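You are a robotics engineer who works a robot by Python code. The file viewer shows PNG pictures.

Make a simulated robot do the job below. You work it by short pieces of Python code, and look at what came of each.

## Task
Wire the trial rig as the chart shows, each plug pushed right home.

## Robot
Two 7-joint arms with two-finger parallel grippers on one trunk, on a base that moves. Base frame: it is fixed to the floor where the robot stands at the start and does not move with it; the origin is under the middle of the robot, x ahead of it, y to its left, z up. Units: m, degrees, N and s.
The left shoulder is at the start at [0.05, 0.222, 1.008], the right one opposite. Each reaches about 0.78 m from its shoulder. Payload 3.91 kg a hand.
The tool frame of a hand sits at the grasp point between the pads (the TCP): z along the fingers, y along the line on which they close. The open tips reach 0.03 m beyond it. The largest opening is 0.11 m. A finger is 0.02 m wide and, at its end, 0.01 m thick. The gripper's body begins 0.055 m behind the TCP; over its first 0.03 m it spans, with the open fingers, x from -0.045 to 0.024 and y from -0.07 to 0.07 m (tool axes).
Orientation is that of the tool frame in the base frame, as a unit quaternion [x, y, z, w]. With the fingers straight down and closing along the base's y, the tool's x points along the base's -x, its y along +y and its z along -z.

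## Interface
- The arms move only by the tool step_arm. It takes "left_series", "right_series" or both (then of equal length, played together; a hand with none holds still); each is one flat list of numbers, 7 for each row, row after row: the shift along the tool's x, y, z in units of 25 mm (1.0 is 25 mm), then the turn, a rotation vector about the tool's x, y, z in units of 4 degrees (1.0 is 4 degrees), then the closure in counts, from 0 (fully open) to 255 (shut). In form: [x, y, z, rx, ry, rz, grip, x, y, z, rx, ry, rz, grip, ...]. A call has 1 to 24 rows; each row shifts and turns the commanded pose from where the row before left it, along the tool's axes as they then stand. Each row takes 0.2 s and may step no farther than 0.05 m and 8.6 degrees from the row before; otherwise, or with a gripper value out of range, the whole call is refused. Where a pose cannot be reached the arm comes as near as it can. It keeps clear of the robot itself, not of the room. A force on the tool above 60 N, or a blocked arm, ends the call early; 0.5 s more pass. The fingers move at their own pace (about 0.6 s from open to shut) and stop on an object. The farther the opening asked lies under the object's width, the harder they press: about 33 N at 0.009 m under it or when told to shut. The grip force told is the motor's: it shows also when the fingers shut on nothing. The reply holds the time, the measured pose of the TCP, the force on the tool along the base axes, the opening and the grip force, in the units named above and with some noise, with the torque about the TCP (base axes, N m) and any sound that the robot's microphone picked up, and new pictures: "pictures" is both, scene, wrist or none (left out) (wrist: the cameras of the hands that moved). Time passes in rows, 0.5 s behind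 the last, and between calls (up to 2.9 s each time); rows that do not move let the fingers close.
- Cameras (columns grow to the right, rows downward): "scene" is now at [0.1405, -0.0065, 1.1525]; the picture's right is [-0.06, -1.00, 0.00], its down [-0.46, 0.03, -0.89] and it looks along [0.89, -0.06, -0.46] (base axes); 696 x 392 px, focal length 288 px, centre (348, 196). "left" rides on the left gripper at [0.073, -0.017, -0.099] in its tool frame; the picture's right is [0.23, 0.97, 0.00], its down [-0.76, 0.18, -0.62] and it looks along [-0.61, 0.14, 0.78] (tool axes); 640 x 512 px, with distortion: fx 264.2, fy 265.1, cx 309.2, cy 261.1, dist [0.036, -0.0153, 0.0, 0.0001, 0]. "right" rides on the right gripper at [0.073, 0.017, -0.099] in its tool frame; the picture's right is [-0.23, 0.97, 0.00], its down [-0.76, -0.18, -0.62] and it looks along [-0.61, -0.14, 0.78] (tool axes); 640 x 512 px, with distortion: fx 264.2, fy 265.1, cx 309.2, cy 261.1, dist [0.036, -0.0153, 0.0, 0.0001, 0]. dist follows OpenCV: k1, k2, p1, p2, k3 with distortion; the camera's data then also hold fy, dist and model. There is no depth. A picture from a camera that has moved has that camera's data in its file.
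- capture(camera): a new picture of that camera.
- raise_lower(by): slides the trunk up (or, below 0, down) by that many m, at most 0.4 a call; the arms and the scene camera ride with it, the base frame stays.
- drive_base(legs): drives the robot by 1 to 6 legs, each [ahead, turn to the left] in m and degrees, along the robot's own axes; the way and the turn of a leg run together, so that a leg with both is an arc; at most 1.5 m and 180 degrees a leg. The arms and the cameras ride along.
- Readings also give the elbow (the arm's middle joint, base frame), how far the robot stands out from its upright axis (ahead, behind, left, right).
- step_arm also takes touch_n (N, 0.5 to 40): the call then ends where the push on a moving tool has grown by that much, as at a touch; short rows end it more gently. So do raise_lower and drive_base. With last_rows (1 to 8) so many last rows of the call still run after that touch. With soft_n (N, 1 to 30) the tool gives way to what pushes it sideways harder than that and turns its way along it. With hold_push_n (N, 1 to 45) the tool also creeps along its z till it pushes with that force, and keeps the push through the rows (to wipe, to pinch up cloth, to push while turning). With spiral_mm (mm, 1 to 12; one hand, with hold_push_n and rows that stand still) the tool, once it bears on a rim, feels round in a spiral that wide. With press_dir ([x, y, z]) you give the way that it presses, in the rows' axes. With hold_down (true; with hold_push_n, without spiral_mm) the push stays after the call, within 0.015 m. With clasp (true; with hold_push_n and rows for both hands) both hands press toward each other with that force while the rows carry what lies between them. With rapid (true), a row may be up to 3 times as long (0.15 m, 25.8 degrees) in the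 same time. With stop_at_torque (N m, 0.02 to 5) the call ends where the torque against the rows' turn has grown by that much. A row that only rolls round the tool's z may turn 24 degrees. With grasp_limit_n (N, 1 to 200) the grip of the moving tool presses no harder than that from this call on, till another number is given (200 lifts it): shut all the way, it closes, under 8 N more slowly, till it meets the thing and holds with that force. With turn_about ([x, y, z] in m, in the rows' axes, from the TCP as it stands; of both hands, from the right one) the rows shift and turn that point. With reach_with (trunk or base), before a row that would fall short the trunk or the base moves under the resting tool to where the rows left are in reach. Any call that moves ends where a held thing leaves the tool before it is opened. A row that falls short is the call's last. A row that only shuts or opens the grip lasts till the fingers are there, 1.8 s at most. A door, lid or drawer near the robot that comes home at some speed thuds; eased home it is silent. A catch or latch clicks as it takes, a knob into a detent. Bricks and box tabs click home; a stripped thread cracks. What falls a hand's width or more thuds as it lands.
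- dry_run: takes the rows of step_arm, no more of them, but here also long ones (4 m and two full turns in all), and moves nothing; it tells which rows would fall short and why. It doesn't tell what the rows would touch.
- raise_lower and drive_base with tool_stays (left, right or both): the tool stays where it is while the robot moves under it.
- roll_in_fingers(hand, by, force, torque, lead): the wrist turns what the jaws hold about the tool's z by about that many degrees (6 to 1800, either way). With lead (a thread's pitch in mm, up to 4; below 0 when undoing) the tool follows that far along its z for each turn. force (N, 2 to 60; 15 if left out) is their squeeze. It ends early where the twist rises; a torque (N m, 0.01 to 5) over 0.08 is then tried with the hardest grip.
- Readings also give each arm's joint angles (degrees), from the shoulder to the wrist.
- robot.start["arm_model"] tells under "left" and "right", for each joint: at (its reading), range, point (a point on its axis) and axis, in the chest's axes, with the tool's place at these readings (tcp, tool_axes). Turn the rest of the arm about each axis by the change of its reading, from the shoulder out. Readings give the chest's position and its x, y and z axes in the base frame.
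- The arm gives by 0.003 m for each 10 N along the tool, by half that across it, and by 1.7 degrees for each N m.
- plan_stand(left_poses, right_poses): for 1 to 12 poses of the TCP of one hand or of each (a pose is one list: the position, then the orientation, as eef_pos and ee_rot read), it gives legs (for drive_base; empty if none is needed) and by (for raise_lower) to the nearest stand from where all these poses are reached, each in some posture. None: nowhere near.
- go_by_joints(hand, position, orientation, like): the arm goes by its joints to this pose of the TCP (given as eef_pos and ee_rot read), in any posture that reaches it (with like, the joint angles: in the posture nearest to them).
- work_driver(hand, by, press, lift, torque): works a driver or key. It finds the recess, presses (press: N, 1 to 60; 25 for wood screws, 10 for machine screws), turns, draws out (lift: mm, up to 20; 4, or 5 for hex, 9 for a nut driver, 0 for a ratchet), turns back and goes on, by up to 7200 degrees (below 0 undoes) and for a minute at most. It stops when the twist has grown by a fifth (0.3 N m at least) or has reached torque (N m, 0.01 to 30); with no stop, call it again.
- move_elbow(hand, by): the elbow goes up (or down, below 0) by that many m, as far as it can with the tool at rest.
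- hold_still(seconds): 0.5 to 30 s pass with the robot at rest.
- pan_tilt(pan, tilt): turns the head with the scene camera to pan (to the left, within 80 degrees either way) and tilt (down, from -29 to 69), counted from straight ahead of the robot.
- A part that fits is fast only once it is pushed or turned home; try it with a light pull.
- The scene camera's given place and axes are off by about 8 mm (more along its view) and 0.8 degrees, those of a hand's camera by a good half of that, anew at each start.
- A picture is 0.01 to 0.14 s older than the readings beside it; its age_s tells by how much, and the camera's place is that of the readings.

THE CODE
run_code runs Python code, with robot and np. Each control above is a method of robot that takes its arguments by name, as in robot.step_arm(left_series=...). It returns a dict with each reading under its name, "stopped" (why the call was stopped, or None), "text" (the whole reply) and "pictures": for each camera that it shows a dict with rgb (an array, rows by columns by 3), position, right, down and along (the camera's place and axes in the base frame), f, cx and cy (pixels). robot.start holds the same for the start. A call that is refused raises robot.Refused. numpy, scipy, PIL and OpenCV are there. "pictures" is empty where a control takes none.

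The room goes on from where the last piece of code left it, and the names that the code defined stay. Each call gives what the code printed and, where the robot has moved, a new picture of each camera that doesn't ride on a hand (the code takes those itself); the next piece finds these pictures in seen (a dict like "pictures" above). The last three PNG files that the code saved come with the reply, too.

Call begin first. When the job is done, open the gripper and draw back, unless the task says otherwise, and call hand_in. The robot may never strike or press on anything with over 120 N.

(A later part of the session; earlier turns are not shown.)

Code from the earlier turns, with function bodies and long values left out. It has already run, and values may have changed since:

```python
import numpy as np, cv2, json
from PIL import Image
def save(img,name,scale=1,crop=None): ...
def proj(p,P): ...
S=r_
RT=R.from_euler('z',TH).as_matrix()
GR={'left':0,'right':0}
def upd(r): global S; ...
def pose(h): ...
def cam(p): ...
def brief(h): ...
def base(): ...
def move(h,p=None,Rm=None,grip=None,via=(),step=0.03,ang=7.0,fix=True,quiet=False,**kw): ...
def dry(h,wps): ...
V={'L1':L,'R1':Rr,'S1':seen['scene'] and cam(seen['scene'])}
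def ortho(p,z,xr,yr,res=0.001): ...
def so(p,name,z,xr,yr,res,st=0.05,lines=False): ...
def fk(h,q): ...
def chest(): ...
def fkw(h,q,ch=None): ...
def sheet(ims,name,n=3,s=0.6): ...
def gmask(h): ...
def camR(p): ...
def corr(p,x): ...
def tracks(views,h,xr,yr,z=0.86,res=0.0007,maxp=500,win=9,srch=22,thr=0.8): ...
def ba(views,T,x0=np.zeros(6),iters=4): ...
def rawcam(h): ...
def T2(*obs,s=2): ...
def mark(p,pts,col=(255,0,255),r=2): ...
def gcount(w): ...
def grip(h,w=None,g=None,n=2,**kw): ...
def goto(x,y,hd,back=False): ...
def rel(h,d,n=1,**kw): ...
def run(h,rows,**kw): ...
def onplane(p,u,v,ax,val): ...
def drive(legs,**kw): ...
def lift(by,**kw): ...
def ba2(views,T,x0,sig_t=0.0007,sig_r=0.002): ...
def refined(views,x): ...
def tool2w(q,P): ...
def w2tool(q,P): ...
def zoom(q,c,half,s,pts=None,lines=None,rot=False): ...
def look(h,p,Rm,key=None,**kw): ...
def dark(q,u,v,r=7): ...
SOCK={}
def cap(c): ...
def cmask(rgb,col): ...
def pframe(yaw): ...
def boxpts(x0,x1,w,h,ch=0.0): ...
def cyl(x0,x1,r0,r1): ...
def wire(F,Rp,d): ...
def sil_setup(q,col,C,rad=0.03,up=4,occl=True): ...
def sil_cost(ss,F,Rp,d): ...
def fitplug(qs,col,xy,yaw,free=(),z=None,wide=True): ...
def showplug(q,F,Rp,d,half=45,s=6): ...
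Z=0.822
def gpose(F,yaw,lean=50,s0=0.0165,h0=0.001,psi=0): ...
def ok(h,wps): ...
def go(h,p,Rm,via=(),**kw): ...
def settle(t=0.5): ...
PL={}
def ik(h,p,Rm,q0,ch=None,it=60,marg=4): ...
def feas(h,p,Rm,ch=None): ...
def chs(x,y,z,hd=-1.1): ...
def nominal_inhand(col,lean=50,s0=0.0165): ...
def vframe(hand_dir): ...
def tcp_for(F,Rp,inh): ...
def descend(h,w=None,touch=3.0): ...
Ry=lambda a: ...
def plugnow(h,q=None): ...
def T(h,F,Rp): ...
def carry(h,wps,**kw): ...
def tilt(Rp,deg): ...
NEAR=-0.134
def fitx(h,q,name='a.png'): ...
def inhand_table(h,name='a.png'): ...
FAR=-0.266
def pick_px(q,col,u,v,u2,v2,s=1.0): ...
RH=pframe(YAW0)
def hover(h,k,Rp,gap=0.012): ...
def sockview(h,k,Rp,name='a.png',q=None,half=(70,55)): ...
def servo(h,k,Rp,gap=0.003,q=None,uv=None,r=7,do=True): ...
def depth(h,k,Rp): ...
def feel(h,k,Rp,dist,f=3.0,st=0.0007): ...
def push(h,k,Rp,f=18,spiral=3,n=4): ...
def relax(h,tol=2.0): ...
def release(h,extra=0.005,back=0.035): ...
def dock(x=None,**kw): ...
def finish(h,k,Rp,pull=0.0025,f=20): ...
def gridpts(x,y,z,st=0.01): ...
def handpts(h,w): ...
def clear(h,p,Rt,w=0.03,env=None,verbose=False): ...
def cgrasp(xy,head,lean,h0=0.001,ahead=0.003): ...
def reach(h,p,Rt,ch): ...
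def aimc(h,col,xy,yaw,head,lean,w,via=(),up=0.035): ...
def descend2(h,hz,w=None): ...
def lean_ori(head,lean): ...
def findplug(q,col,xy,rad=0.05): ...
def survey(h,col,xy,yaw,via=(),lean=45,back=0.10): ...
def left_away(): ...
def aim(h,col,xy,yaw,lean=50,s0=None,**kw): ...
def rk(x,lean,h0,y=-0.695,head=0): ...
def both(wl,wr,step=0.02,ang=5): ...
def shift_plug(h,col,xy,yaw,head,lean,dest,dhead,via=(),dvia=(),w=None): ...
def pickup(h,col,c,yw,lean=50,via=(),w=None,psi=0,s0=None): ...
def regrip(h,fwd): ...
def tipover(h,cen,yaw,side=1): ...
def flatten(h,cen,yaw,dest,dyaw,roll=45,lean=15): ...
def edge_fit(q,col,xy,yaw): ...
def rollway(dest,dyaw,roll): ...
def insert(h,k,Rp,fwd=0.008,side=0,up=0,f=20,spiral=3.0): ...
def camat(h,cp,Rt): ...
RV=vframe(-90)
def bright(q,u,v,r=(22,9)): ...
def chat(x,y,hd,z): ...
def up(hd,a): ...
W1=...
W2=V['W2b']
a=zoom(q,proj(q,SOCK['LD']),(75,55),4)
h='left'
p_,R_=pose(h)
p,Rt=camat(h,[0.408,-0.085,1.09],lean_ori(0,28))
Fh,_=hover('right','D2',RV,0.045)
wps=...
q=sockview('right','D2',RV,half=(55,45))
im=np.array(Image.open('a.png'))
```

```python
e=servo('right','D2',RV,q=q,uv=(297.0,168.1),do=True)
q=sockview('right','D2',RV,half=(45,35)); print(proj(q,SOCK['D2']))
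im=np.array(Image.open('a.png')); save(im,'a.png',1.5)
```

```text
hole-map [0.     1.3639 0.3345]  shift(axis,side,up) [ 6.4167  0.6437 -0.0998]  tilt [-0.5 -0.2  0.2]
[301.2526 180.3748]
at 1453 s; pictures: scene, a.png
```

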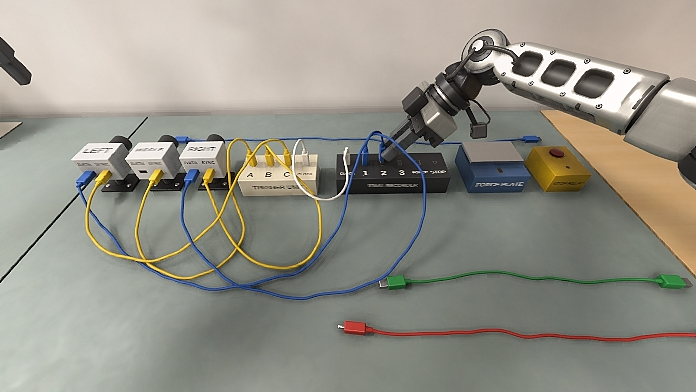

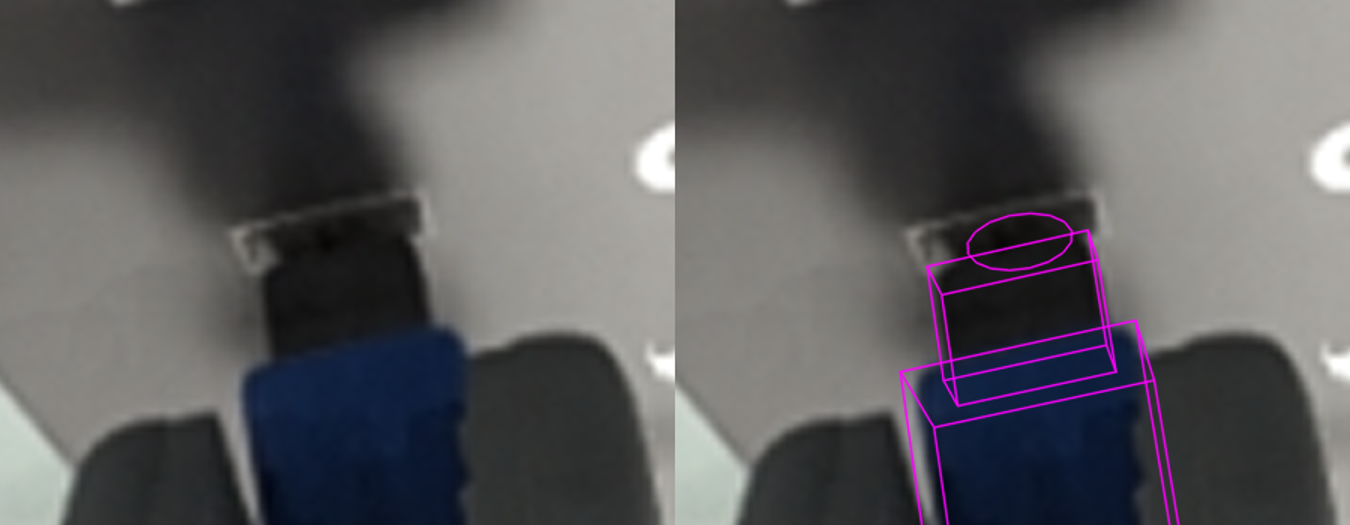

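```python
print(insert('right','D2',RV,fwd=0.001,side=0.0002,up=-0.0003))
```

```text
tip rel socket [-2.   1.5  3. ] force [-2.2  0.1  1.9] M [ 0.03 -0.03  0.  ] open 0.0156
  !! stopped in row 8 (right hand): the force on the tool changed by as much as was asked; the commanded pose now lies on the row's line, as far along as the tool got []
tip rel socket [0.9 0.6 2.4] force [0.4 0.3 2.5] M [-0.01 -0.18  0.04] open 0.0156
on the rim: search
  !! stopped in row 4 (right hand): it sank and bears again, or is held from two sides; the commanded pose is now the measured one ['the right tool went since the first touch: [0.0028, -0.0014, -0.0079]', 'heard: snap']
stopped in row 4 (right hand): it sank and bears again, or is held from two sides; the commanded pose is now the measured one
tip rel socket [7.1 1.1 1.4] force [-7.8  0.3  1.3] M [-0.04 -0.06 -0.03] open 0.0156
tip rel socket [7.1 1.1 1.4] force [-1.9 -2.   1.7] M [-0.03 -0.02 -0.02] open 0.0156
(True, np.float64(0.007148288728132557))
at 1475 s; pictures: scene, a.png
```

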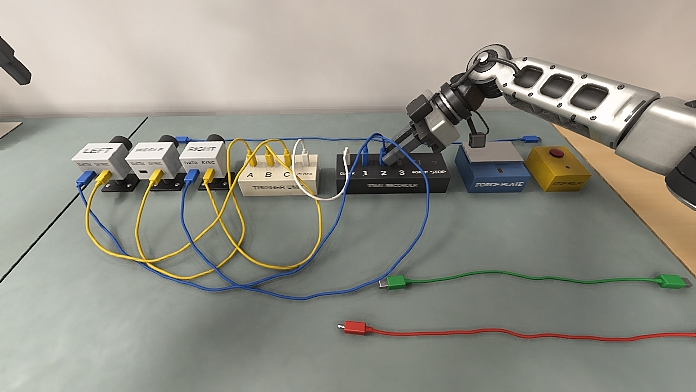

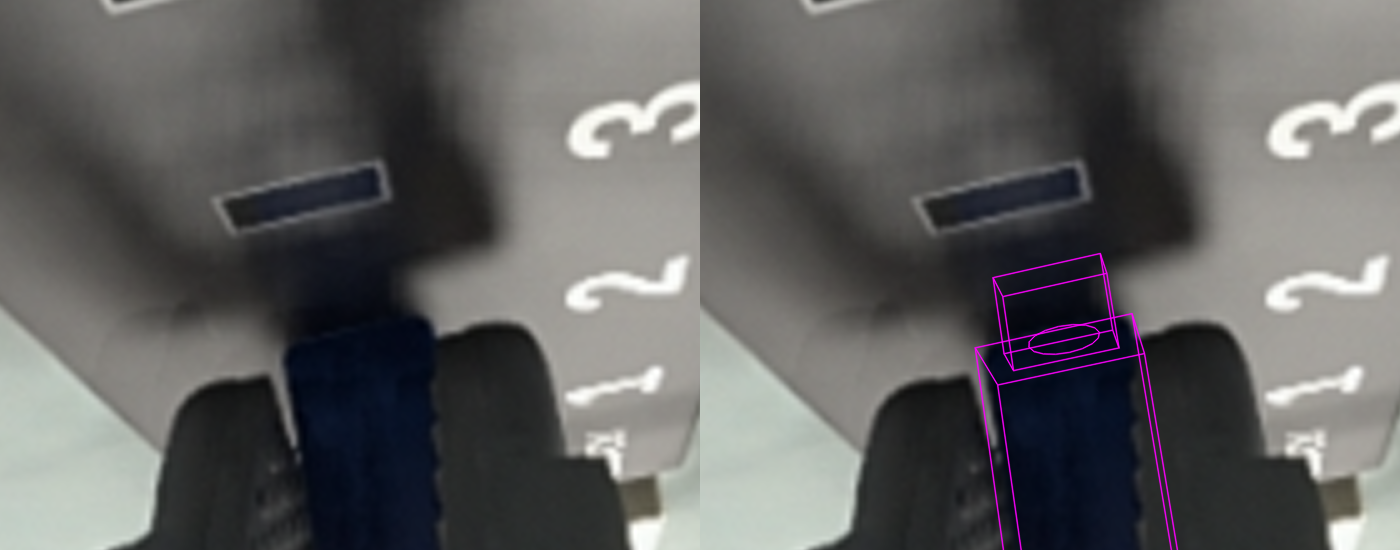

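```python
q=finish('right','D2',RV); save(zoom(q,proj(q,SOCK['D2']+[0,0,0.015]),(90,60),6,rot=True),'a.png')
h='right'; p_,R_=pose(h); go(h,p_+[0,-0.05,0.06],R_,fix=False,quiet=True,step=0.02); GR[h]=0
p,Rt=camat(h,[0.42,-0.80,1.17],lean_ori(0,35)); go(h,p,Rt,fix=False); settle(); q=cap(h); V['rear2']=q
so(q,'b.png',Z+0.003,(0.36,0.70),(-1.06,-0.42),0.0005)
c0,Rc0=chest()
ch=chat(NEAR,-0.497,-1.3,1.0)
for xy in ((0.544,-0.70),(0.544,-0.73),(0.544,-0.78),(0.546,-0.85),(0.5495,-0.87)):
    res=[]
    for head in (-60,-45,-30,0,30,45,60):
        for lean in (15,22,30,38):
            p,Rt=cgrasp(xy,head,lean); cl=clear('right',p,Rt,0.022); rc=reach('right',p,Rt,ch)
            if cl[0]>0.006 and rc<0.59 and feas('right',p,Rt,ch) is not None: res.append((head,lean,cl[0],cl[2],round(float(rc),3)))
    print(xy,res)
```

```text
tip rel socket [7.1 1.1 1.4] force [-1.9 -2.   1.7] M [-0.03 -0.02 -0.02] open 0.0156
pull: tip rel socket [7.1 0.9 1.4] force [ 3.7 -2.9  0.2] M [-0.06 -0.12 -0.05] open 0.0156
tip rel socket [7.2 1.2 1. ] force [-15.   -6.6   5.1] M [-0.21  0.16 -0.19] open 0.0156
press: tip rel socket [7.2 1.2 1. ] force [-20.1  -7.9   6.9] M [-0.18  0.16 -0.22] open 0.0156
relaxed [-1.3  1.7  6.7]
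open 0.0213 [ 0.4  0.  -0.3]
right p=[ 0.416  -0.7835  1.0467] z=[ 0.5777 -0.0022 -0.8163] y=[ 0.0057 -1.      0.0068] F=[-0.6285  0.5049  0.1   ] open=0.1096 gf=0.0 q=[102.3, 55.8, -88.0, 98.9, -105.2, 74.9, 43.2] elb=[ 0.0883 -0.9589  1.1458]
(0.544, -0.7) [(-45, 22, 0.0262, 'rec', 0.582), (-45, 30, 0.0167, 'rec', 0.565), (-30, 22, 0.0221, 'plate', 0.568), (-30, 30, 0.0167, 'rec', 0.545), (0, 15, 0.0271, 'plate', 0.581), (0, 22, 0.017, 'plate', 0.555), (0, 30, 0.0067, 'plate', 0.526), (30, 15, 0.0336, 'rec', 0.587), (30, 22, 0.0234, 'plate', 0.565), (30, 30, 0.0111, 'plate', 0.541), (45, 22, 0.0212, 'plate', 0.577), (45, 30, 0.0086, 'plate', 0.559), (60, 30, 0.0067, 'plate', 0.582)]
(0.544, -0.73) [(-60, 30, 0.0167, 'rec', 0.584), (-45, 22, 0.019, 'plate', 0.579), (-45, 30, 0.0153, 'plate', 0.56), (-30, 15, 0.0236, 'plate', 0.588), (-30, 22, 0.0162, 'plate', 0.565), (-30, 30, 0.0067, 'plate', 0.542), (0, 15, 0.0271, 'plate', 0.581), (0, 22, 0.017, 'plate', 0.554), (0, 30, 0.0067, 'plate', 0.526), (30, 15, 0.0256, 'plate', 0.588), (30, 22, 0.0164, 'plate', 0.566), (30, 30, 0.0067, 'plate', 0.543), (45, 22, 0.0162, 'plate', 0.58), (45, 30, 0.0067, 'plate', 0.562), (60, 30, 0.0067, 'plate', 0.586)]
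(0.544, -0.78) [(-60, 30, 0.0067, 'plate', 0.579), (-45, 22, 0.0162, 'plate', 0.577), (-45, 30, 0.0067, 'plate', 0.556), (-30, 15, 0.0236, 'plate', 0.588), (-30, 22, 0.0162, 'plate', 0.565), (-30, 30, 0.0067, 'plate', 0.54), (0, 15, 0.0271, 'plate', 0.583), (0, 22, 0.017, 'plate', 0.557), (0, 30, 0.0067, 'plate', 0.529), (30, 22, 0.0162, 'plate', 0.573), (30, 30, 0.0067, 'plate', 0.551), (45, 22, 0.0162, 'plate', 0.587), (45, 30, 0.0067, 'plate', 0.571)]
(0.546, -0.85) [(-60, 30, 0.0067, 'plate', 0.581), (-45, 22, 0.0162, 'plate', 0.583), (-45, 30, 0.0067, 'plate', 0.561), (-30, 22, 0.0162, 'plate', 0.574), (-30, 30, 0.0067, 'plate', 0.547), (0, 22, 0.0176, 'plate', 0.571), (0, 30, 0.0067, 'plate', 0.543), (30, 30, 0.0067, 'plate', 0.571)]
(0.5495, -0.87) [(-60, 30, 0.0067, 'plate', 0.586), (-45, 30, 0.0067, 'plate', 0.567), (-30, 22, 0.0165, 'button', 0.58), (-30, 30, 0.0067, 'plate', 0.553), (0, 22, 0.0193, 'plate', 0.579), (0, 30, 0.007, 'plate', 0.551), (30, 30, 0.0067, 'plate', 0.58)]
at 1492 s; pictures: scene, a.png, b.png
```

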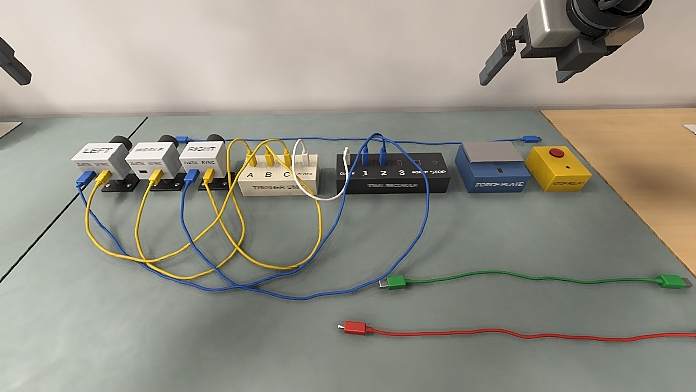

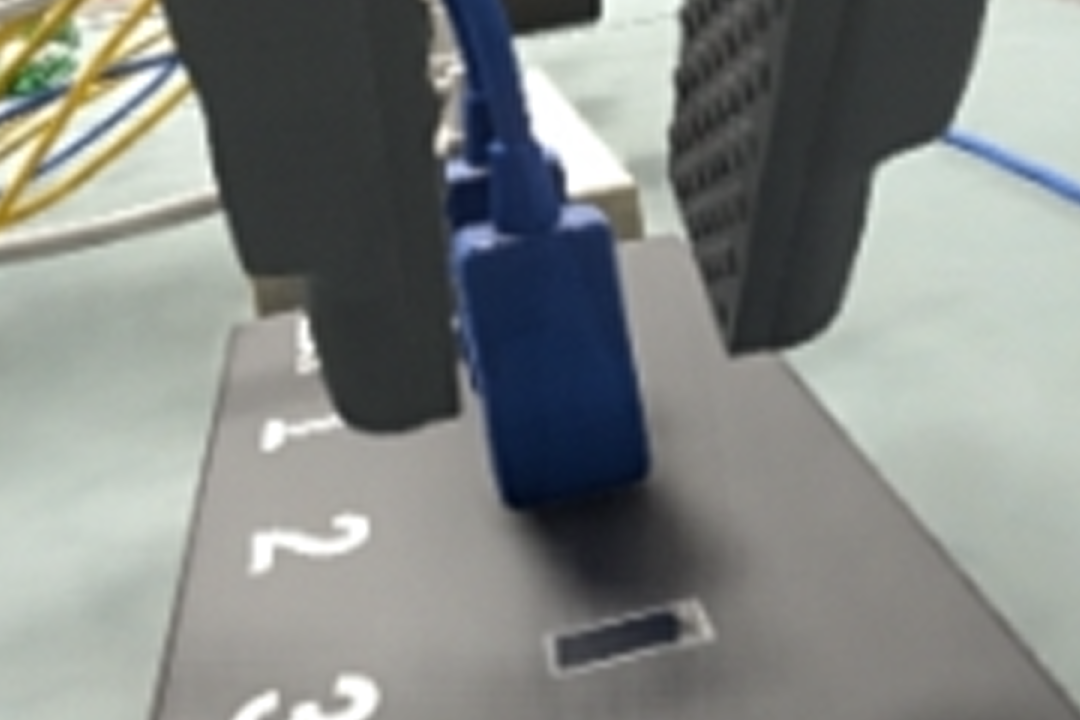

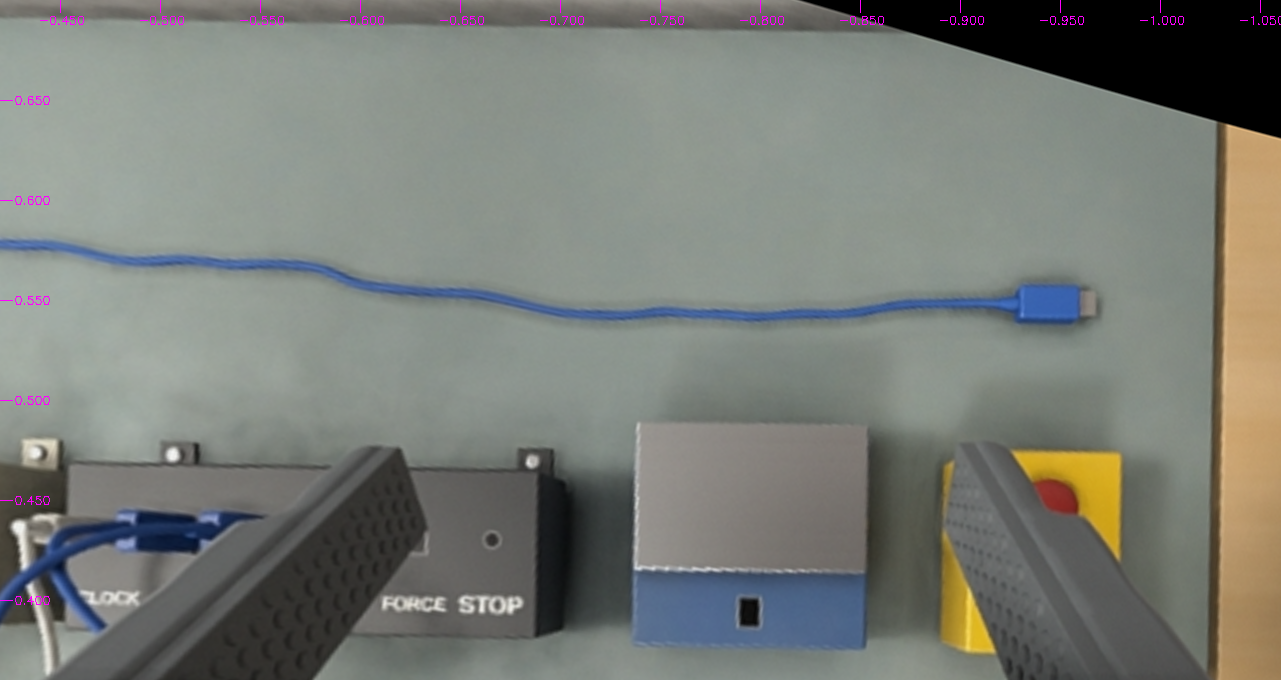

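```python
xy=np.array([0.548,-0.944])
for hd in (6,9,12):
    ch=chat(base()[0][0],base()[0][1],hd,1.0); res=[]
    for head in (-60,-50,-45):
        for lean in (16,18,20,22):
            p,Rt=cgrasp(xy,head,lean); cl=clear('right',p,Rt,0.04); rc=reach('right',p,Rt,ch)
            if rc<0.592: res.append((head,lean,cl[0],round(float(rc),3)))
    print(hd,res)
print({k:v for k,v in S.items() if 'out' in k or 'stand' in k}); print(S['text'][-600:])
```

```text
6 [(-50, 20, 0.0124, 0.592), (-50, 22, 0.0102, 0.586), (-45, 20, 0.0132, 0.589), (-45, 22, 0.0106, 0.582)]
9 [(-60, 20, 0.0124, 0.59), (-60, 22, 0.0102, 0.584), (-50, 18, 0.0146, 0.589), (-50, 20, 0.0124, 0.583), (-50, 22, 0.0102, 0.576), (-45, 18, 0.016, 0.586), (-45, 20, 0.0132, 0.58), (-45, 22, 0.0106, 0.573)]
12 [(-60, 18, 0.0146, 0.586), (-60, 20, 0.0124, 0.581), (-60, 22, 0.0102, 0.575), (-50, 16, 0.0169, 0.587), (-50, 18, 0.0146, 0.58), (-50, 20, 0.0124, 0.574), (-50, 22, 0.0102, 0.567), (-45, 16, 0.0188, 0.585), (-45, 18, 0.016, 0.578), (-45, 20, 0.0132, 0.571), (-45, 22, 0.0106, 0.564)]
{'stands out': [0.583, 0.293, 0.555, 0.52]}
67]
right_ee_rot: [0.877, 0.375, 0.278, -0.116]
right_wrist_force: [-0.2, -0.9, -0.1]
right_mean force: [0.26, -0.01, 0.16]
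right_moment: [0.0, 0.0, -0.03]
right_opening: 0.1096
right_grasp_force: 0.0
right_joint angles: [102.3, 55.7, -88.0, 98.8, -105.1, 75.0, 43.3]
right_elbow: [1.4743, -0.6404, 1.1458]
trunk travel left (down, up): [-0.347, 0.136]
robot x, y, heading: [0.9857, -0.4801, 44.4]
stands out: [0.583, 0.293, 0.555, 0.52]
chest position: [0.9894, -0.4801, 1.1043]
chest axes: [[0.7115, 0.7026, 0.0], [-0.7026, 0.7115, 0.0], [0.0, 0.0, 1.0]]
head pan, tilt: [0.1, 45.0]
stops so far: 1
at 1492 s; pictures: none, as the robot has not moved
```

```python
drive([[0,11.0]]); 
lift(1.0-base()[2],tool_stays='right'); print(brief('left')); print(brief('right'))
p,Rt=cgrasp(xy,-46,19); print(clear(h,p,Rt,0.04,verbose=True), reach(h,p,Rt,chest()))
print(dry(h,[(p+[-0.03,0.03,0.11],Rt),(p+[0,0,0.05],Rt),(p,Rt)]))
```

```text
base [-0.1321 -0.4938] 9.2 1.1052 dt 1.2 []
chest z 0.9993 [-0.1321 -0.4938] []
left p=[0.2424 0.0104 0.9928] z=[ 0.2205  0.1389 -0.9655] y=[ 0.5131 -0.8583 -0.0063] F=[-0.0111 -0.707  -1.    ] open=0.11 gf=0.1 q=[137.0, 68.6, -117.1, 88.9, -84.2, 95.9, 38.2] elb=[-0.07    0.0106  1.086 ]
right p=[ 0.4574 -0.6792  1.0472] z=[ 0.5663  0.103  -0.8177] y=[ 0.1863 -0.9825  0.0053] F=[-0.0829 -0.7766  0.2   ] open=0.1096 gf=0.1 q=[112.4, 49.8, -83.2, 88.3, -97.6, 86.4, 36.7] elb=[ 0.174  -0.8915  1.0833]
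[(0.0145, 'body', 'button'), (0.0255, 'body', 'relay'), (0.0406, 'finger', 'relay')] 0.5843171915108395
right hand would fall short: row 2 (row 2: the arm is stretched; short by 0.008 m and 0.0 degrees; another posture of the arm reaches the last pose; with reach_with the robot looks for a place from which the rows are in reach)
at 1496 s; pictures: scene
```

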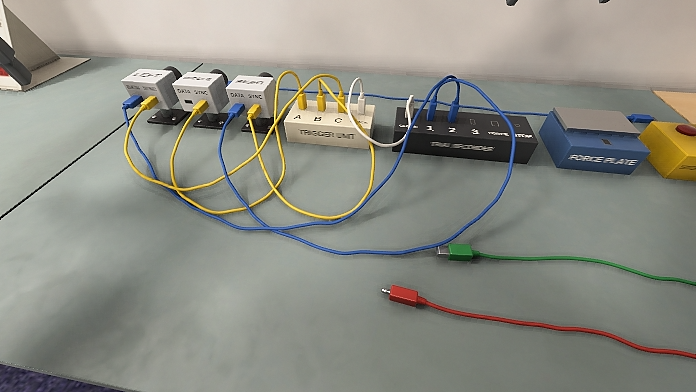

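```python
drive([[0,3.0]]); lift(1.04-base()[2],tool_stays='right')
p,Rt=cgrasp(xy,-45,20); print(clear(h,p,Rt,0.04,verbose=True), reach(h,p,Rt,chest()))
print(dry(h,[(p+[-0.04,0.04,0.12],Rt),(p-Rt[:,2]*0.055,Rt),(p+[0,0,0.025],Rt),(p,Rt)]))
```

```text
base [-0.1363 -0.4972] 12.3 0.9993 dt 0.9 []
chest z 1.0381 [-0.1364 -0.4971] []
[(0.0132, 'body', 'button'), (0.0244, 'body', 'relay'), (0.0401, 'finger', 'relay')] 0.5684336137784097
every row is in reach
at 1498 s; pictures: scene
```

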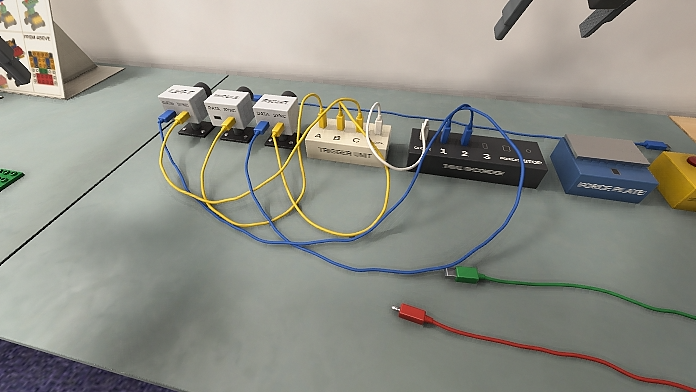

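```python
upd(robot.pan_tilt(pan=-25,tilt=40))
p,Rt=cgrasp(xy,-45,19)
q=aimc(h,'blue',xy,-90,-45,19,0.041,via=[(p+[-0.04,0.04,0.12],Rt)],up=0.055)
```

```text
right p=[ 0.5327 -0.9315  0.9046] z=[ 0.2263 -0.2284 -0.9469] y=[-0.711  -0.7032 -0.0003] F=[-0.4871  0.5027  0.4   ] open=0.0411 gf=0.1 q=[96.0, 52.4, -90.9, 42.9, -104.3, 82.8, 48.2] elb=[ 0.2008 -0.8797  1.0588]
centre [ 0.5476 -0.9423] -91.6
at 1502 s; pictures: scene, a.png
```

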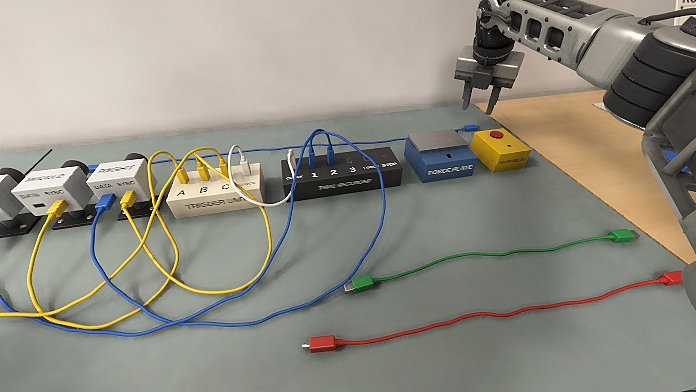

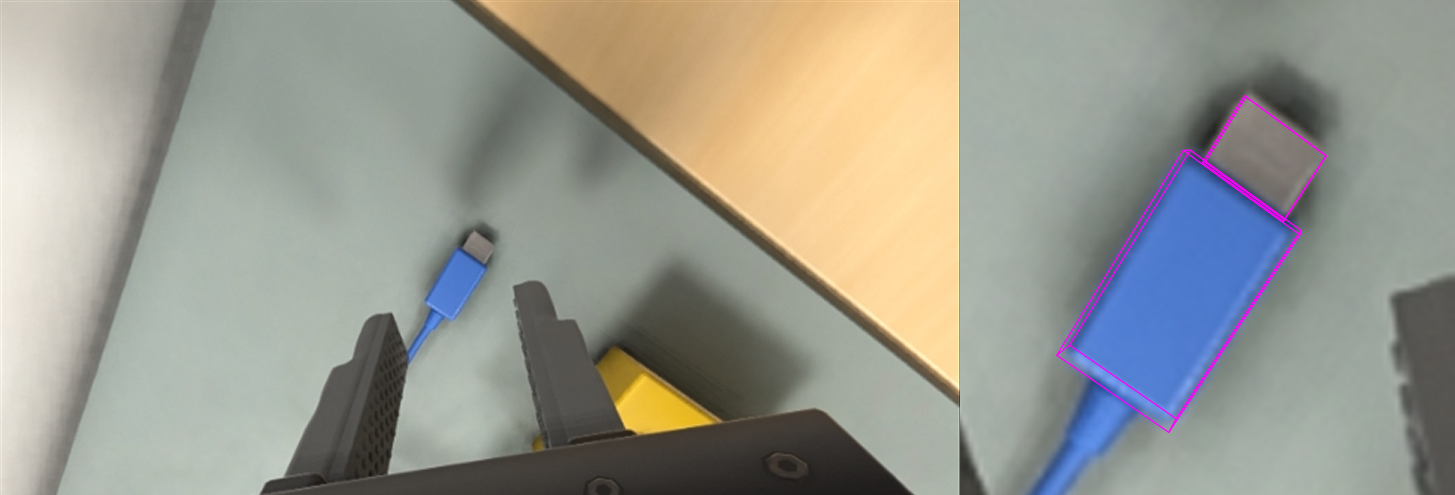

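```python
cB=PL[h]['F'][:2].copy(); PL[h]['F']=PL[h]['F']+np.array([0.001,-0.002,0])
p,Rt=gpose(PL[h]['F'],-45,19,PL[h]['s0'],0.0,0)
r=move(h,p+[0,0,0.045],Rt,step=0.006,touch_n=3,quiet=True)
if not r['stopped']: r=move(h,p+[0,0,0.02],Rt,step=0.004,touch_n=3,quiet=True)
if not r['stopped']: r=move(h,p+[0,0,0.0015],Rt,step=0.002,touch_n=3,quiet=True)
settle(); print('at',(pose(h)[0]-p)*1000,np.array(S[h+'_mean force'])@RT); qa=cap(h)
assert not r['stopped']
grip(h,0.026,n=2); grip(h,0.0,n=4); settle(); print(brief(h)); q0=cap(h)
p_,Rt=q0['tcp']; Rp=pframe(-45); F0=np.r_[cB,Z+0.005]+Rp[:,0]*0.0135
PL[h]['inh']=(Rt.T@(F0-p_),Rt.T@Rp); print(PL[h]['inh'][0])
rel(h,[-0.005,0,0.06],n=10); settle(); q=cap(h); print(brief(h))
save(np.hstack([zoom(x,(305,210),(60,60),4) for x in (qa,q0,q)]),'a.png')
```

```text
at [ 1.3926 -0.459   1.6515] [-0.2319  0.0956 -0.18  ]
right p=[ 0.5452 -0.9391  0.8535] z=[ 0.2267 -0.2254 -0.9475] y=[-0.7094 -0.7048 -0.002 ] F=[-0.4938  0.0785  0.2   ] open=0.0158 gf=32.0 q=[89.6, 48.4, -90.2, 33.6, -102.7, 75.9, 44.4] elb=[ 0.2124 -0.8647  1.0365]
[0.0074 0.0002 0.0318]
right p=[ 0.5408 -0.9394  0.9146] z=[ 0.2267 -0.2254 -0.9475] y=[-0.7094 -0.7048 -0.002 ] F=[-0.2132 -0.0674  0.5   ] open=0.0157 gf=31.9 q=[96.7, 48.6, -90.1, 34.1, -104.3, 82.7, 43.1] elb=[ 0.2113 -0.8674  1.0632]
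at 1515 s; pictures: scene, a.png
```

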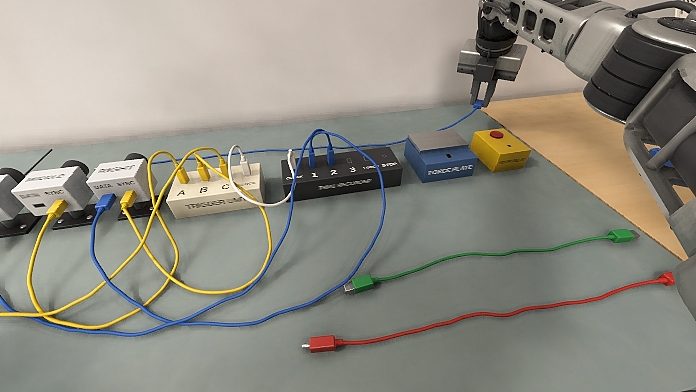

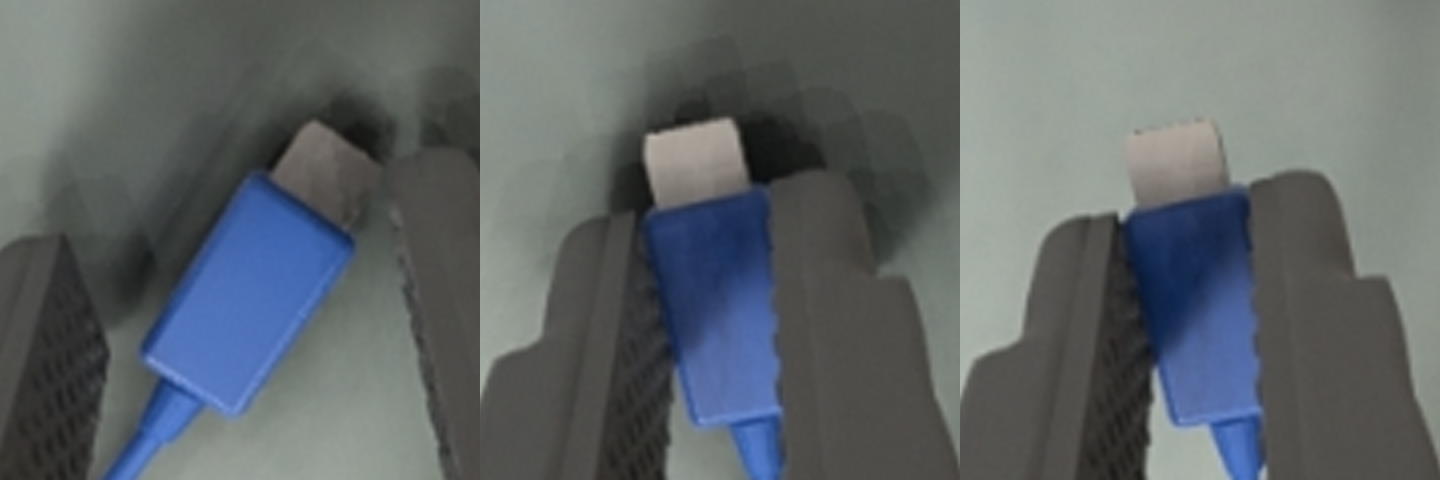

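```python
carry(h,[(np.array([0.545,-0.945,0.96]),up(-52,20)),(np.array([0.535,-0.93,1.04]),up(-50,42))],step=0.012,ang=4)
drive([[0,-1.3-base()[1]]],tool_stays='right'); print(plugnow(h)[0], brief('left'))
lift(0.10)
carry(h,[(np.array([0.53,-0.91,1.22]),up(-45,62))],step=0.012,ang=4)
lift(1.23-base()[2]); print(plugnow(h)[0])
r=upd(robot.pan_tilt(pan=0,tilt=35))
wps=[(np.array([0.525,-0.89,1.44]),up(-35,72)),(np.array([0.51,-0.875,1.53]),up(-25,80))]
carry(h,wps,step=0.01,ang=4)
settle(); r=robot.capture(camera='scene'); qs=cam(r['pictures']['scene']); save(qs,'a.png',4,(200,150,560,310))
```

```text
right p=[ 0.5156 -0.9038  1.0495] z=[ 0.5593 -0.6686 -0.49  ] y=[-0.7688 -0.6395 -0.005 ] F=[ 0.3568  0.2066 -0.3   ] open=0.0157 gf=32.2 q=[108.6, 62.2, -97.7, 84.1, -142.5, 89.7, 79.1] elb=[ 0.162  -0.9203  1.0892]
base [-0.1361 -0.4999] -1.1 1.0448 dt 3.0 []
[ 0.5381 -0.924   1.041 ] left p=[ 0.3262 -0.0622  1.0338] z=[ 0.2436  0.0973 -0.965 ] y=[ 0.3492 -0.937  -0.0063] F=[ 0.7248  1.1201 -0.7   ] open=0.11 gf=0.1 q=[136.1, 69.1, -116.6, 89.5, -84.6, 95.7, 38.2] elb=[ 0.0177 -0.0095  1.1254]
chest z 1.1434 [-0.1361 -0.4999] []
right p=[ 0.5066 -0.8859  1.2192] z=[ 0.7    -0.6959 -0.1606] y=[-0.7053 -0.7089 -0.0029] F=[ 0.2043 -0.4982  0.    ] open=0.0157 gf=32.6 q=[108.0, 42.3, -98.0, 80.5, -157.5, 83.2, 82.6] elb=[ 0.1362 -0.9129  1.2117]
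chest z 1.23 [-0.1361 -0.4999] []
[ 0.5304 -0.9103  1.3054]
right p=[ 0.4806 -0.863   1.5182] z=[ 0.8966 -0.4147  0.1554] y=[-0.4194 -0.9078 -0.0026] F=[ 0.0089  0.5656 -0.3   ] open=0.0157 gf=32.9 q=[123.4, 45.3, -90.6, 78.6, -155.4, 61.0, 64.3] elb=[ 0.0957 -0.921   1.3545]
at 1533 s; pictures: scene, a.png
```

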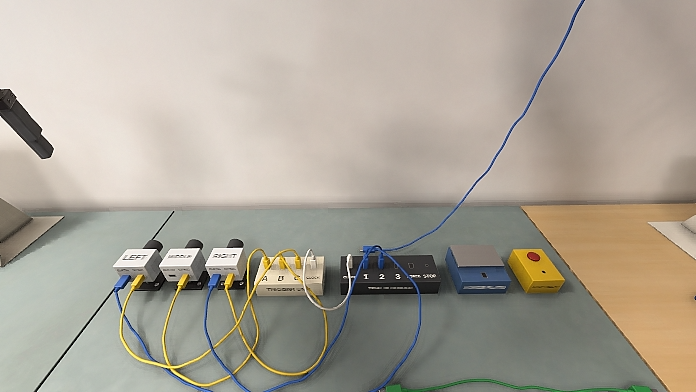

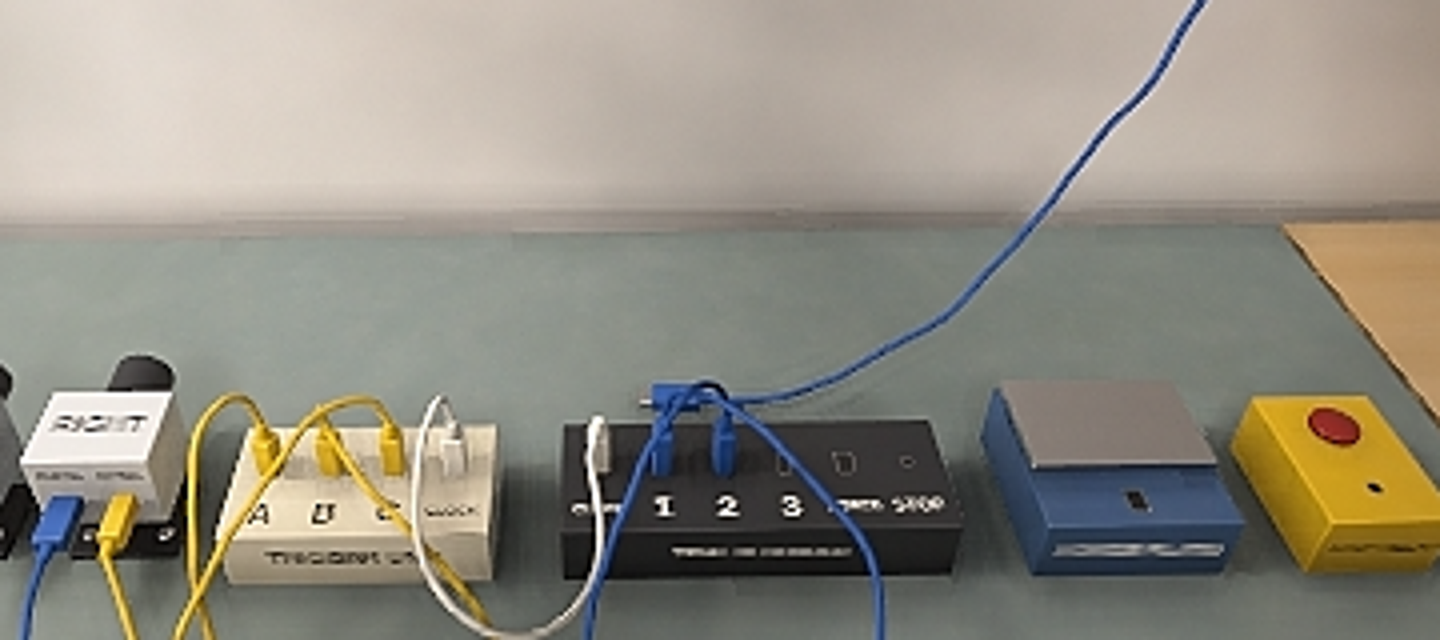

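```python
wps=[(np.array([0.51,-0.86,1.575]),up(-20,85)),(np.array([0.50,-0.83,1.615]),up(-15,88))]
carry(h,wps,step=0.006,ang=3,touch_n=4)
settle(); r=robot.capture(camera='scene'); qs=cam(r['pictures']['scene']); save(qs,'a.png',4,(290,150,560,310))
```

```text
right p=[ 0.4721 -0.8215  1.599 ] z=[ 0.9248 -0.2469  0.2894] y=[-0.2559 -0.9667 -0.0068] F=[ 0.9854 -0.2984 -0.6   ] open=0.0157 gf=32.4 q=[127.3, 40.7, -86.9, 71.8, -152.5, 49.9, 60.0] elb=[ 0.099  -0.9027  1.3751]
at 1538 s; pictures: scene, a.png
```

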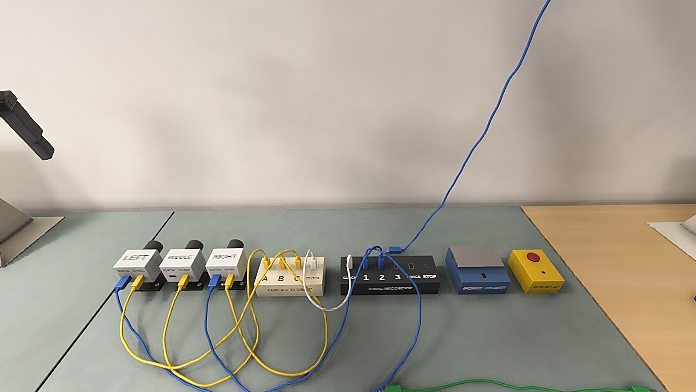

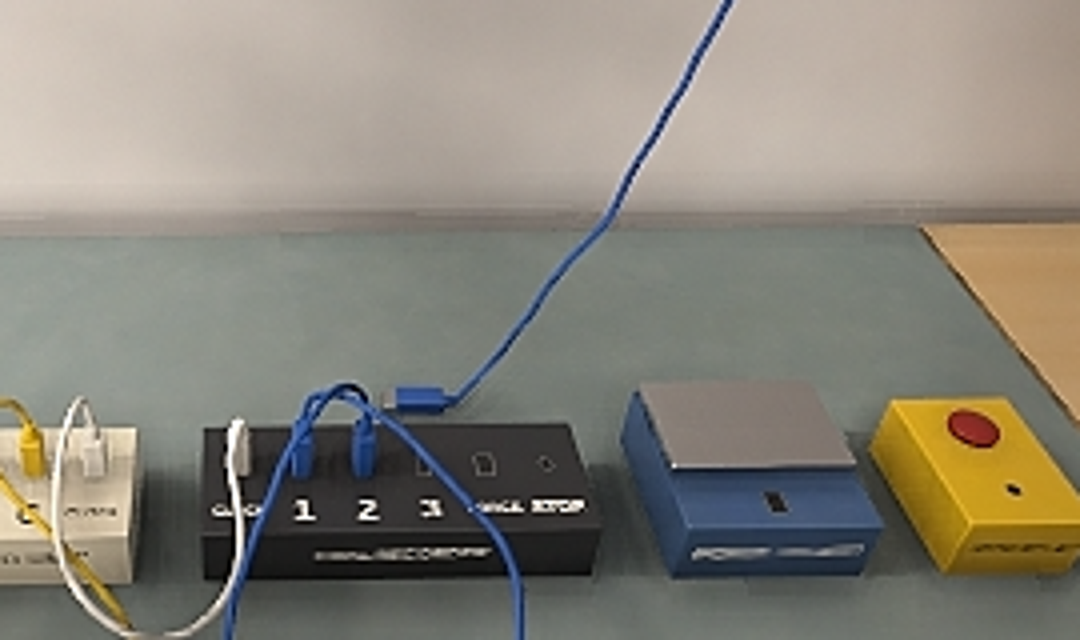

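```python
wps=[(np.array([0.495,-0.76,1.652]),up(-8,88)),(np.array([0.485,-0.715,1.68]),up(-5,88)),(np.array([0.47,-0.71,1.715]),up(-5,88)),(np.array([0.44,-0.715,1.75]),up(-5,88))]
carry(h,wps,step=0.006,ang=3)
ims=[]
for i in range(4):
    r=robot.capture(camera='scene'); ims.append(r['pictures']['scene']['rgb'][130:310,300:540]); robot.hold_still(seconds=0.5)
sheet(ims,'a.png',2,2.5)
```

```text
right p=[ 0.4111 -0.7131  1.7327] z=[ 0.9541 -0.0831  0.2876] y=[-0.0862 -0.9963 -0.0017] F=[ 0.0022  0.1414 -0.6   ] open=0.0157 gf=32.6 q=[141.4, 21.0, -82.1, 49.3, -130.2, 51.0, 40.1] elb=[ 0.089  -0.8102  1.4538]
at 1548 s; pictures: scene, a.png
```

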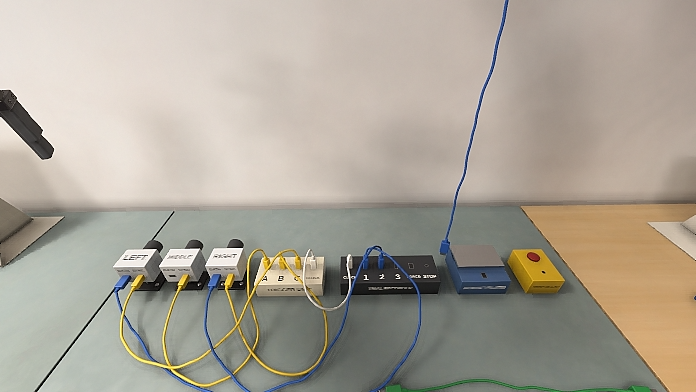

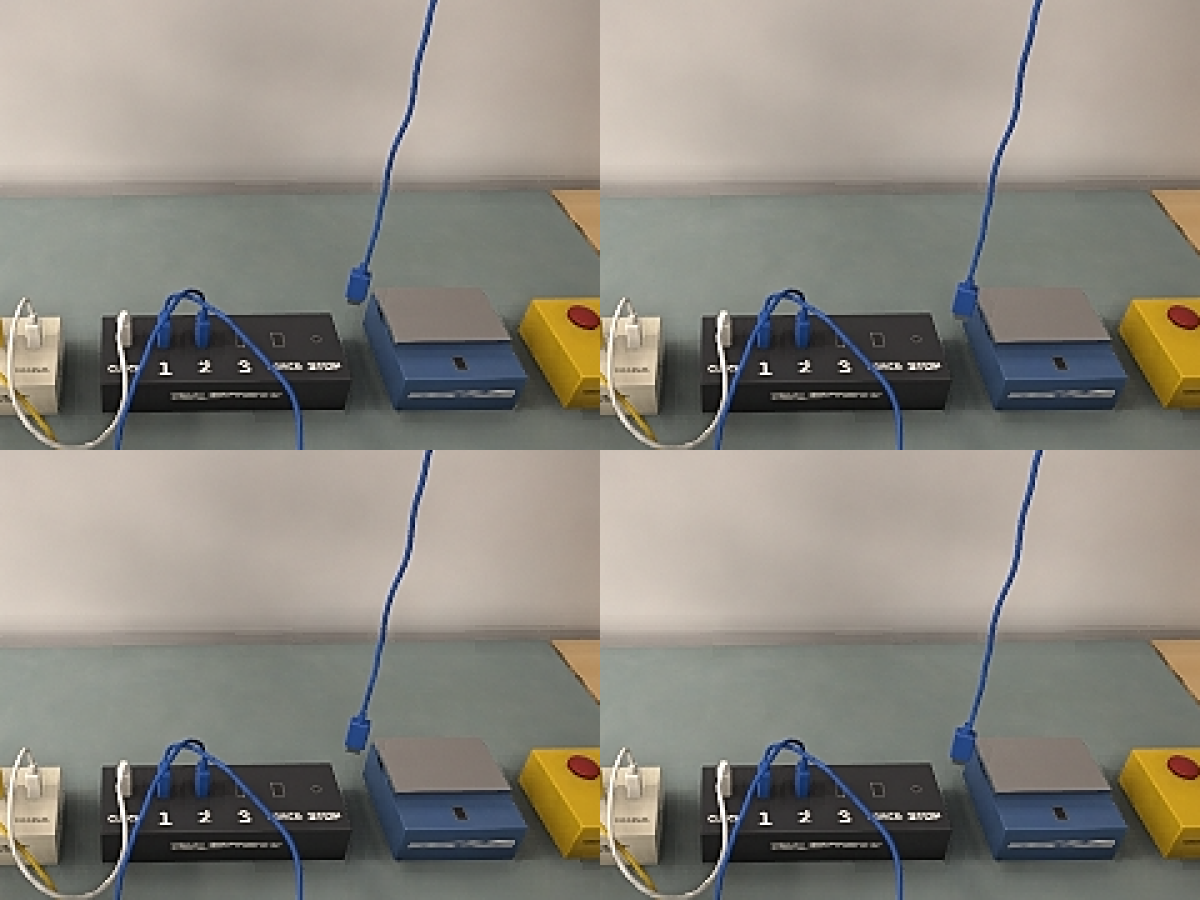

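```python
carry(h,[(np.array([0.40,-0.715,1.775]),up(-5,88)),(np.array([0.28,-0.70,1.79]),up(0,88))],step=0.007,ang=3)
dock(FAR,tool_stays='right'); print(base(), plugnow(h)[0])
r=upd(robot.pan_tilt(pan=0,tilt=45))
print(dry(h,[T(h,*w) for w in W1+W2]))
carry(h,W1,step=0.009,ang=3)
ims=[]
for i in range(4):
    r=robot.capture(camera='scene'); ims.append(r['pictures']['scene']['rgb'][210:330,150:310]); robot.hold_still(seconds=0.5)
sheet(ims,'a.png',2,3.5)
```

```text
right p=[ 0.2518 -0.6998  1.7751] z=[0.9578 0.0039 0.2873] y=[ 0.0039 -1.      0.0006] F=[ 0.285  0.137 -0.6  ] open=0.0157 gf=32.4 q=[155.0, 28.8, -76.1, 65.8, -120.0, 68.2, 38.3] elb=[ 0.0196 -0.8491  1.4782]
base [-0.2687 -0.4947] -0.8 1.2305 dt 3.2 []
(array([-0.2687, -0.4947]), np.float64(-0.7999999999999972), 1.2305) [ 0.2794 -0.6994  1.79  ]
every row is in reach
right p=[ 0.0983 -0.3015  1.7129] z=[0.5909 0.7543 0.2861] y=[ 0.7884 -0.6152 -0.0061] F=[ 0.422  -0.1481 -0.3   ] open=0.0158 gf=32.3 q=[142.6, -8.5, -63.8, 50.2, -112.1, 36.6, 46.3] elb=[-0.0475 -0.6578  1.4662]
at 1576 s; pictures: scene, a.png
```

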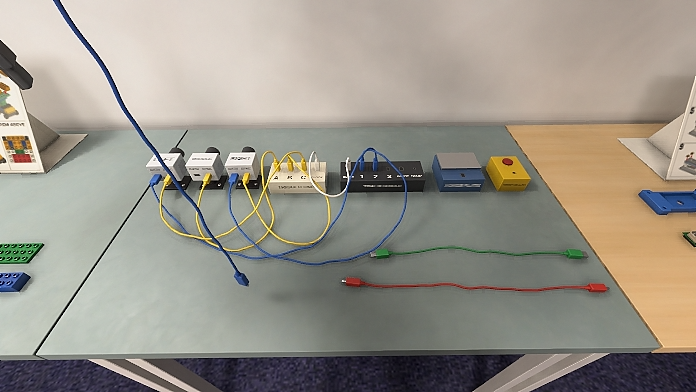

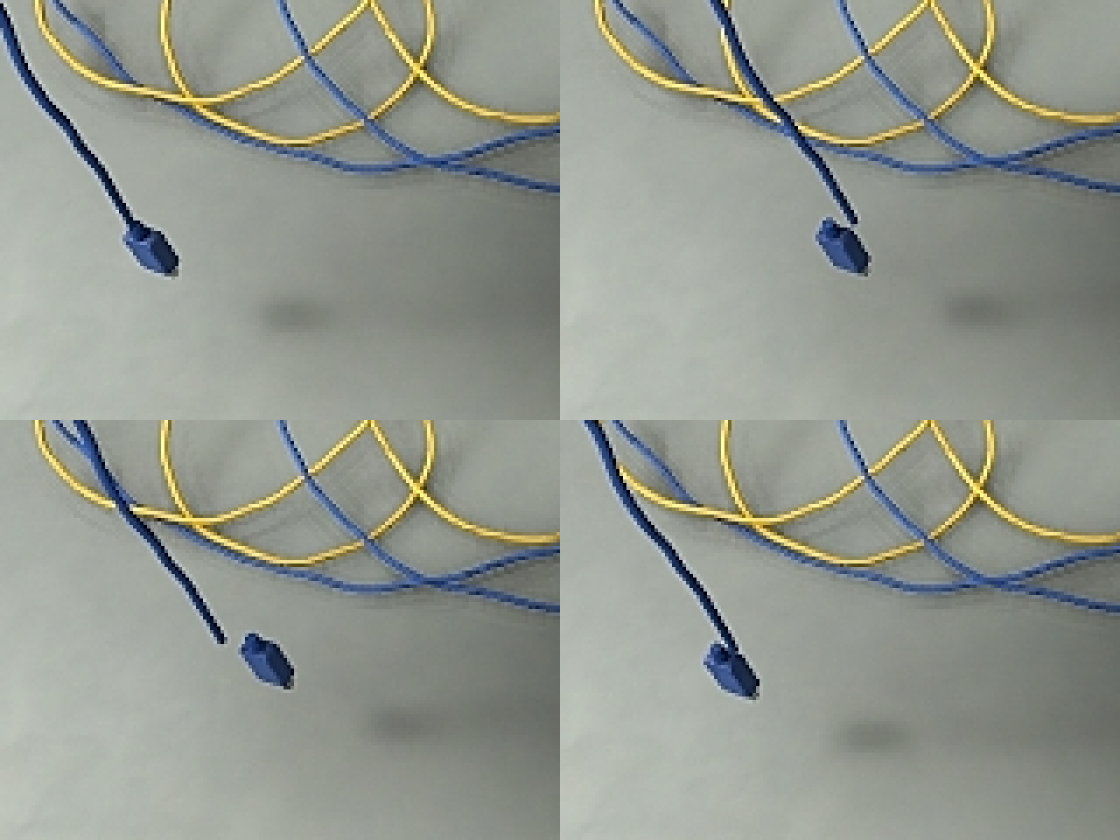

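```python
carry(h,[(np.array([0.115,-0.28,1.678]),up(52,88))],step=0.006,ang=3); robot.hold_still(seconds=1.0)
r=robot.capture(camera='scene'); a0=r['pictures']['scene']['rgb'][200:360,160:420]
carry(h,[(np.array([0.118,-0.35,1.668]),up(52,88))]+W2[1:2],step=0.008,ang=3)
r=robot.capture(camera='scene'); a1=r['pictures']['scene']['rgb'][200:360,160:420]
carry(h,W2[2:3],step=0.009,ang=3)
settle(); r=robot.capture(camera='scene'); a=r['pictures']['scene']['rgb'][200:360,160:420]
carry(h,W2[3:],step=0.012,ang=4)
settle(); r=robot.capture(camera='scene'); qs=cam(r['pictures']['scene']); b=qs['rgb'][200:360,160:420]
sheet([a0,a1,a,b],'a.png',2,2.6)
```

```text
right p=[ 0.0956 -0.302   1.663 ] z=[0.5867 0.7552 0.2925] y=[ 0.7897 -0.6134 -0.0002] F=[-0.707   0.0111  0.1   ] open=0.0157 gf=32.5 q=[137.3, -2.6, -66.9, 68.2, -127.1, 38.5, 63.8] elb=[-0.0238 -0.688   1.4543]
right p=[ 0.132  -0.4417  1.6105] z=[0.6225 0.7417 0.2498] y=[ 0.7673 -0.6413 -0.0079] F=[ 0.992   0.1259 -0.7   ] open=0.0157 gf=32.3 q=[128.1, 24.0, -67.2, 94.4, -122.3, 39.1, 61.3] elb=[-0.0024 -0.8281  1.4105]
right p=[ 0.1678 -0.5794  1.531 ] z=[0.7502 0.6331 0.191 ] y=[ 0.6456 -0.7637 -0.0045] F=[-0.2828  0.0044 -1.    ] open=0.0157 gf=32.6 q=[120.3, 49.1, -68.7, 112.3, -119.6, 39.3, 56.4] elb=[-0.0414 -0.936   1.3428]
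right p=[ 0.2306 -0.8272  1.2937] z=[ 0.8187 -0.4764 -0.3206] y=[-0.5043 -0.8635 -0.0046] F=[ 0.2895  0.4198 -1.3   ] open=0.0157 gf=31.9 q=[111.0, 61.6, -87.9, 122.0, -142.3, 95.7, 79.6] elb=[-0.0729 -0.9756  1.2908]
at 1599 s; pictures: scene, a.png
```

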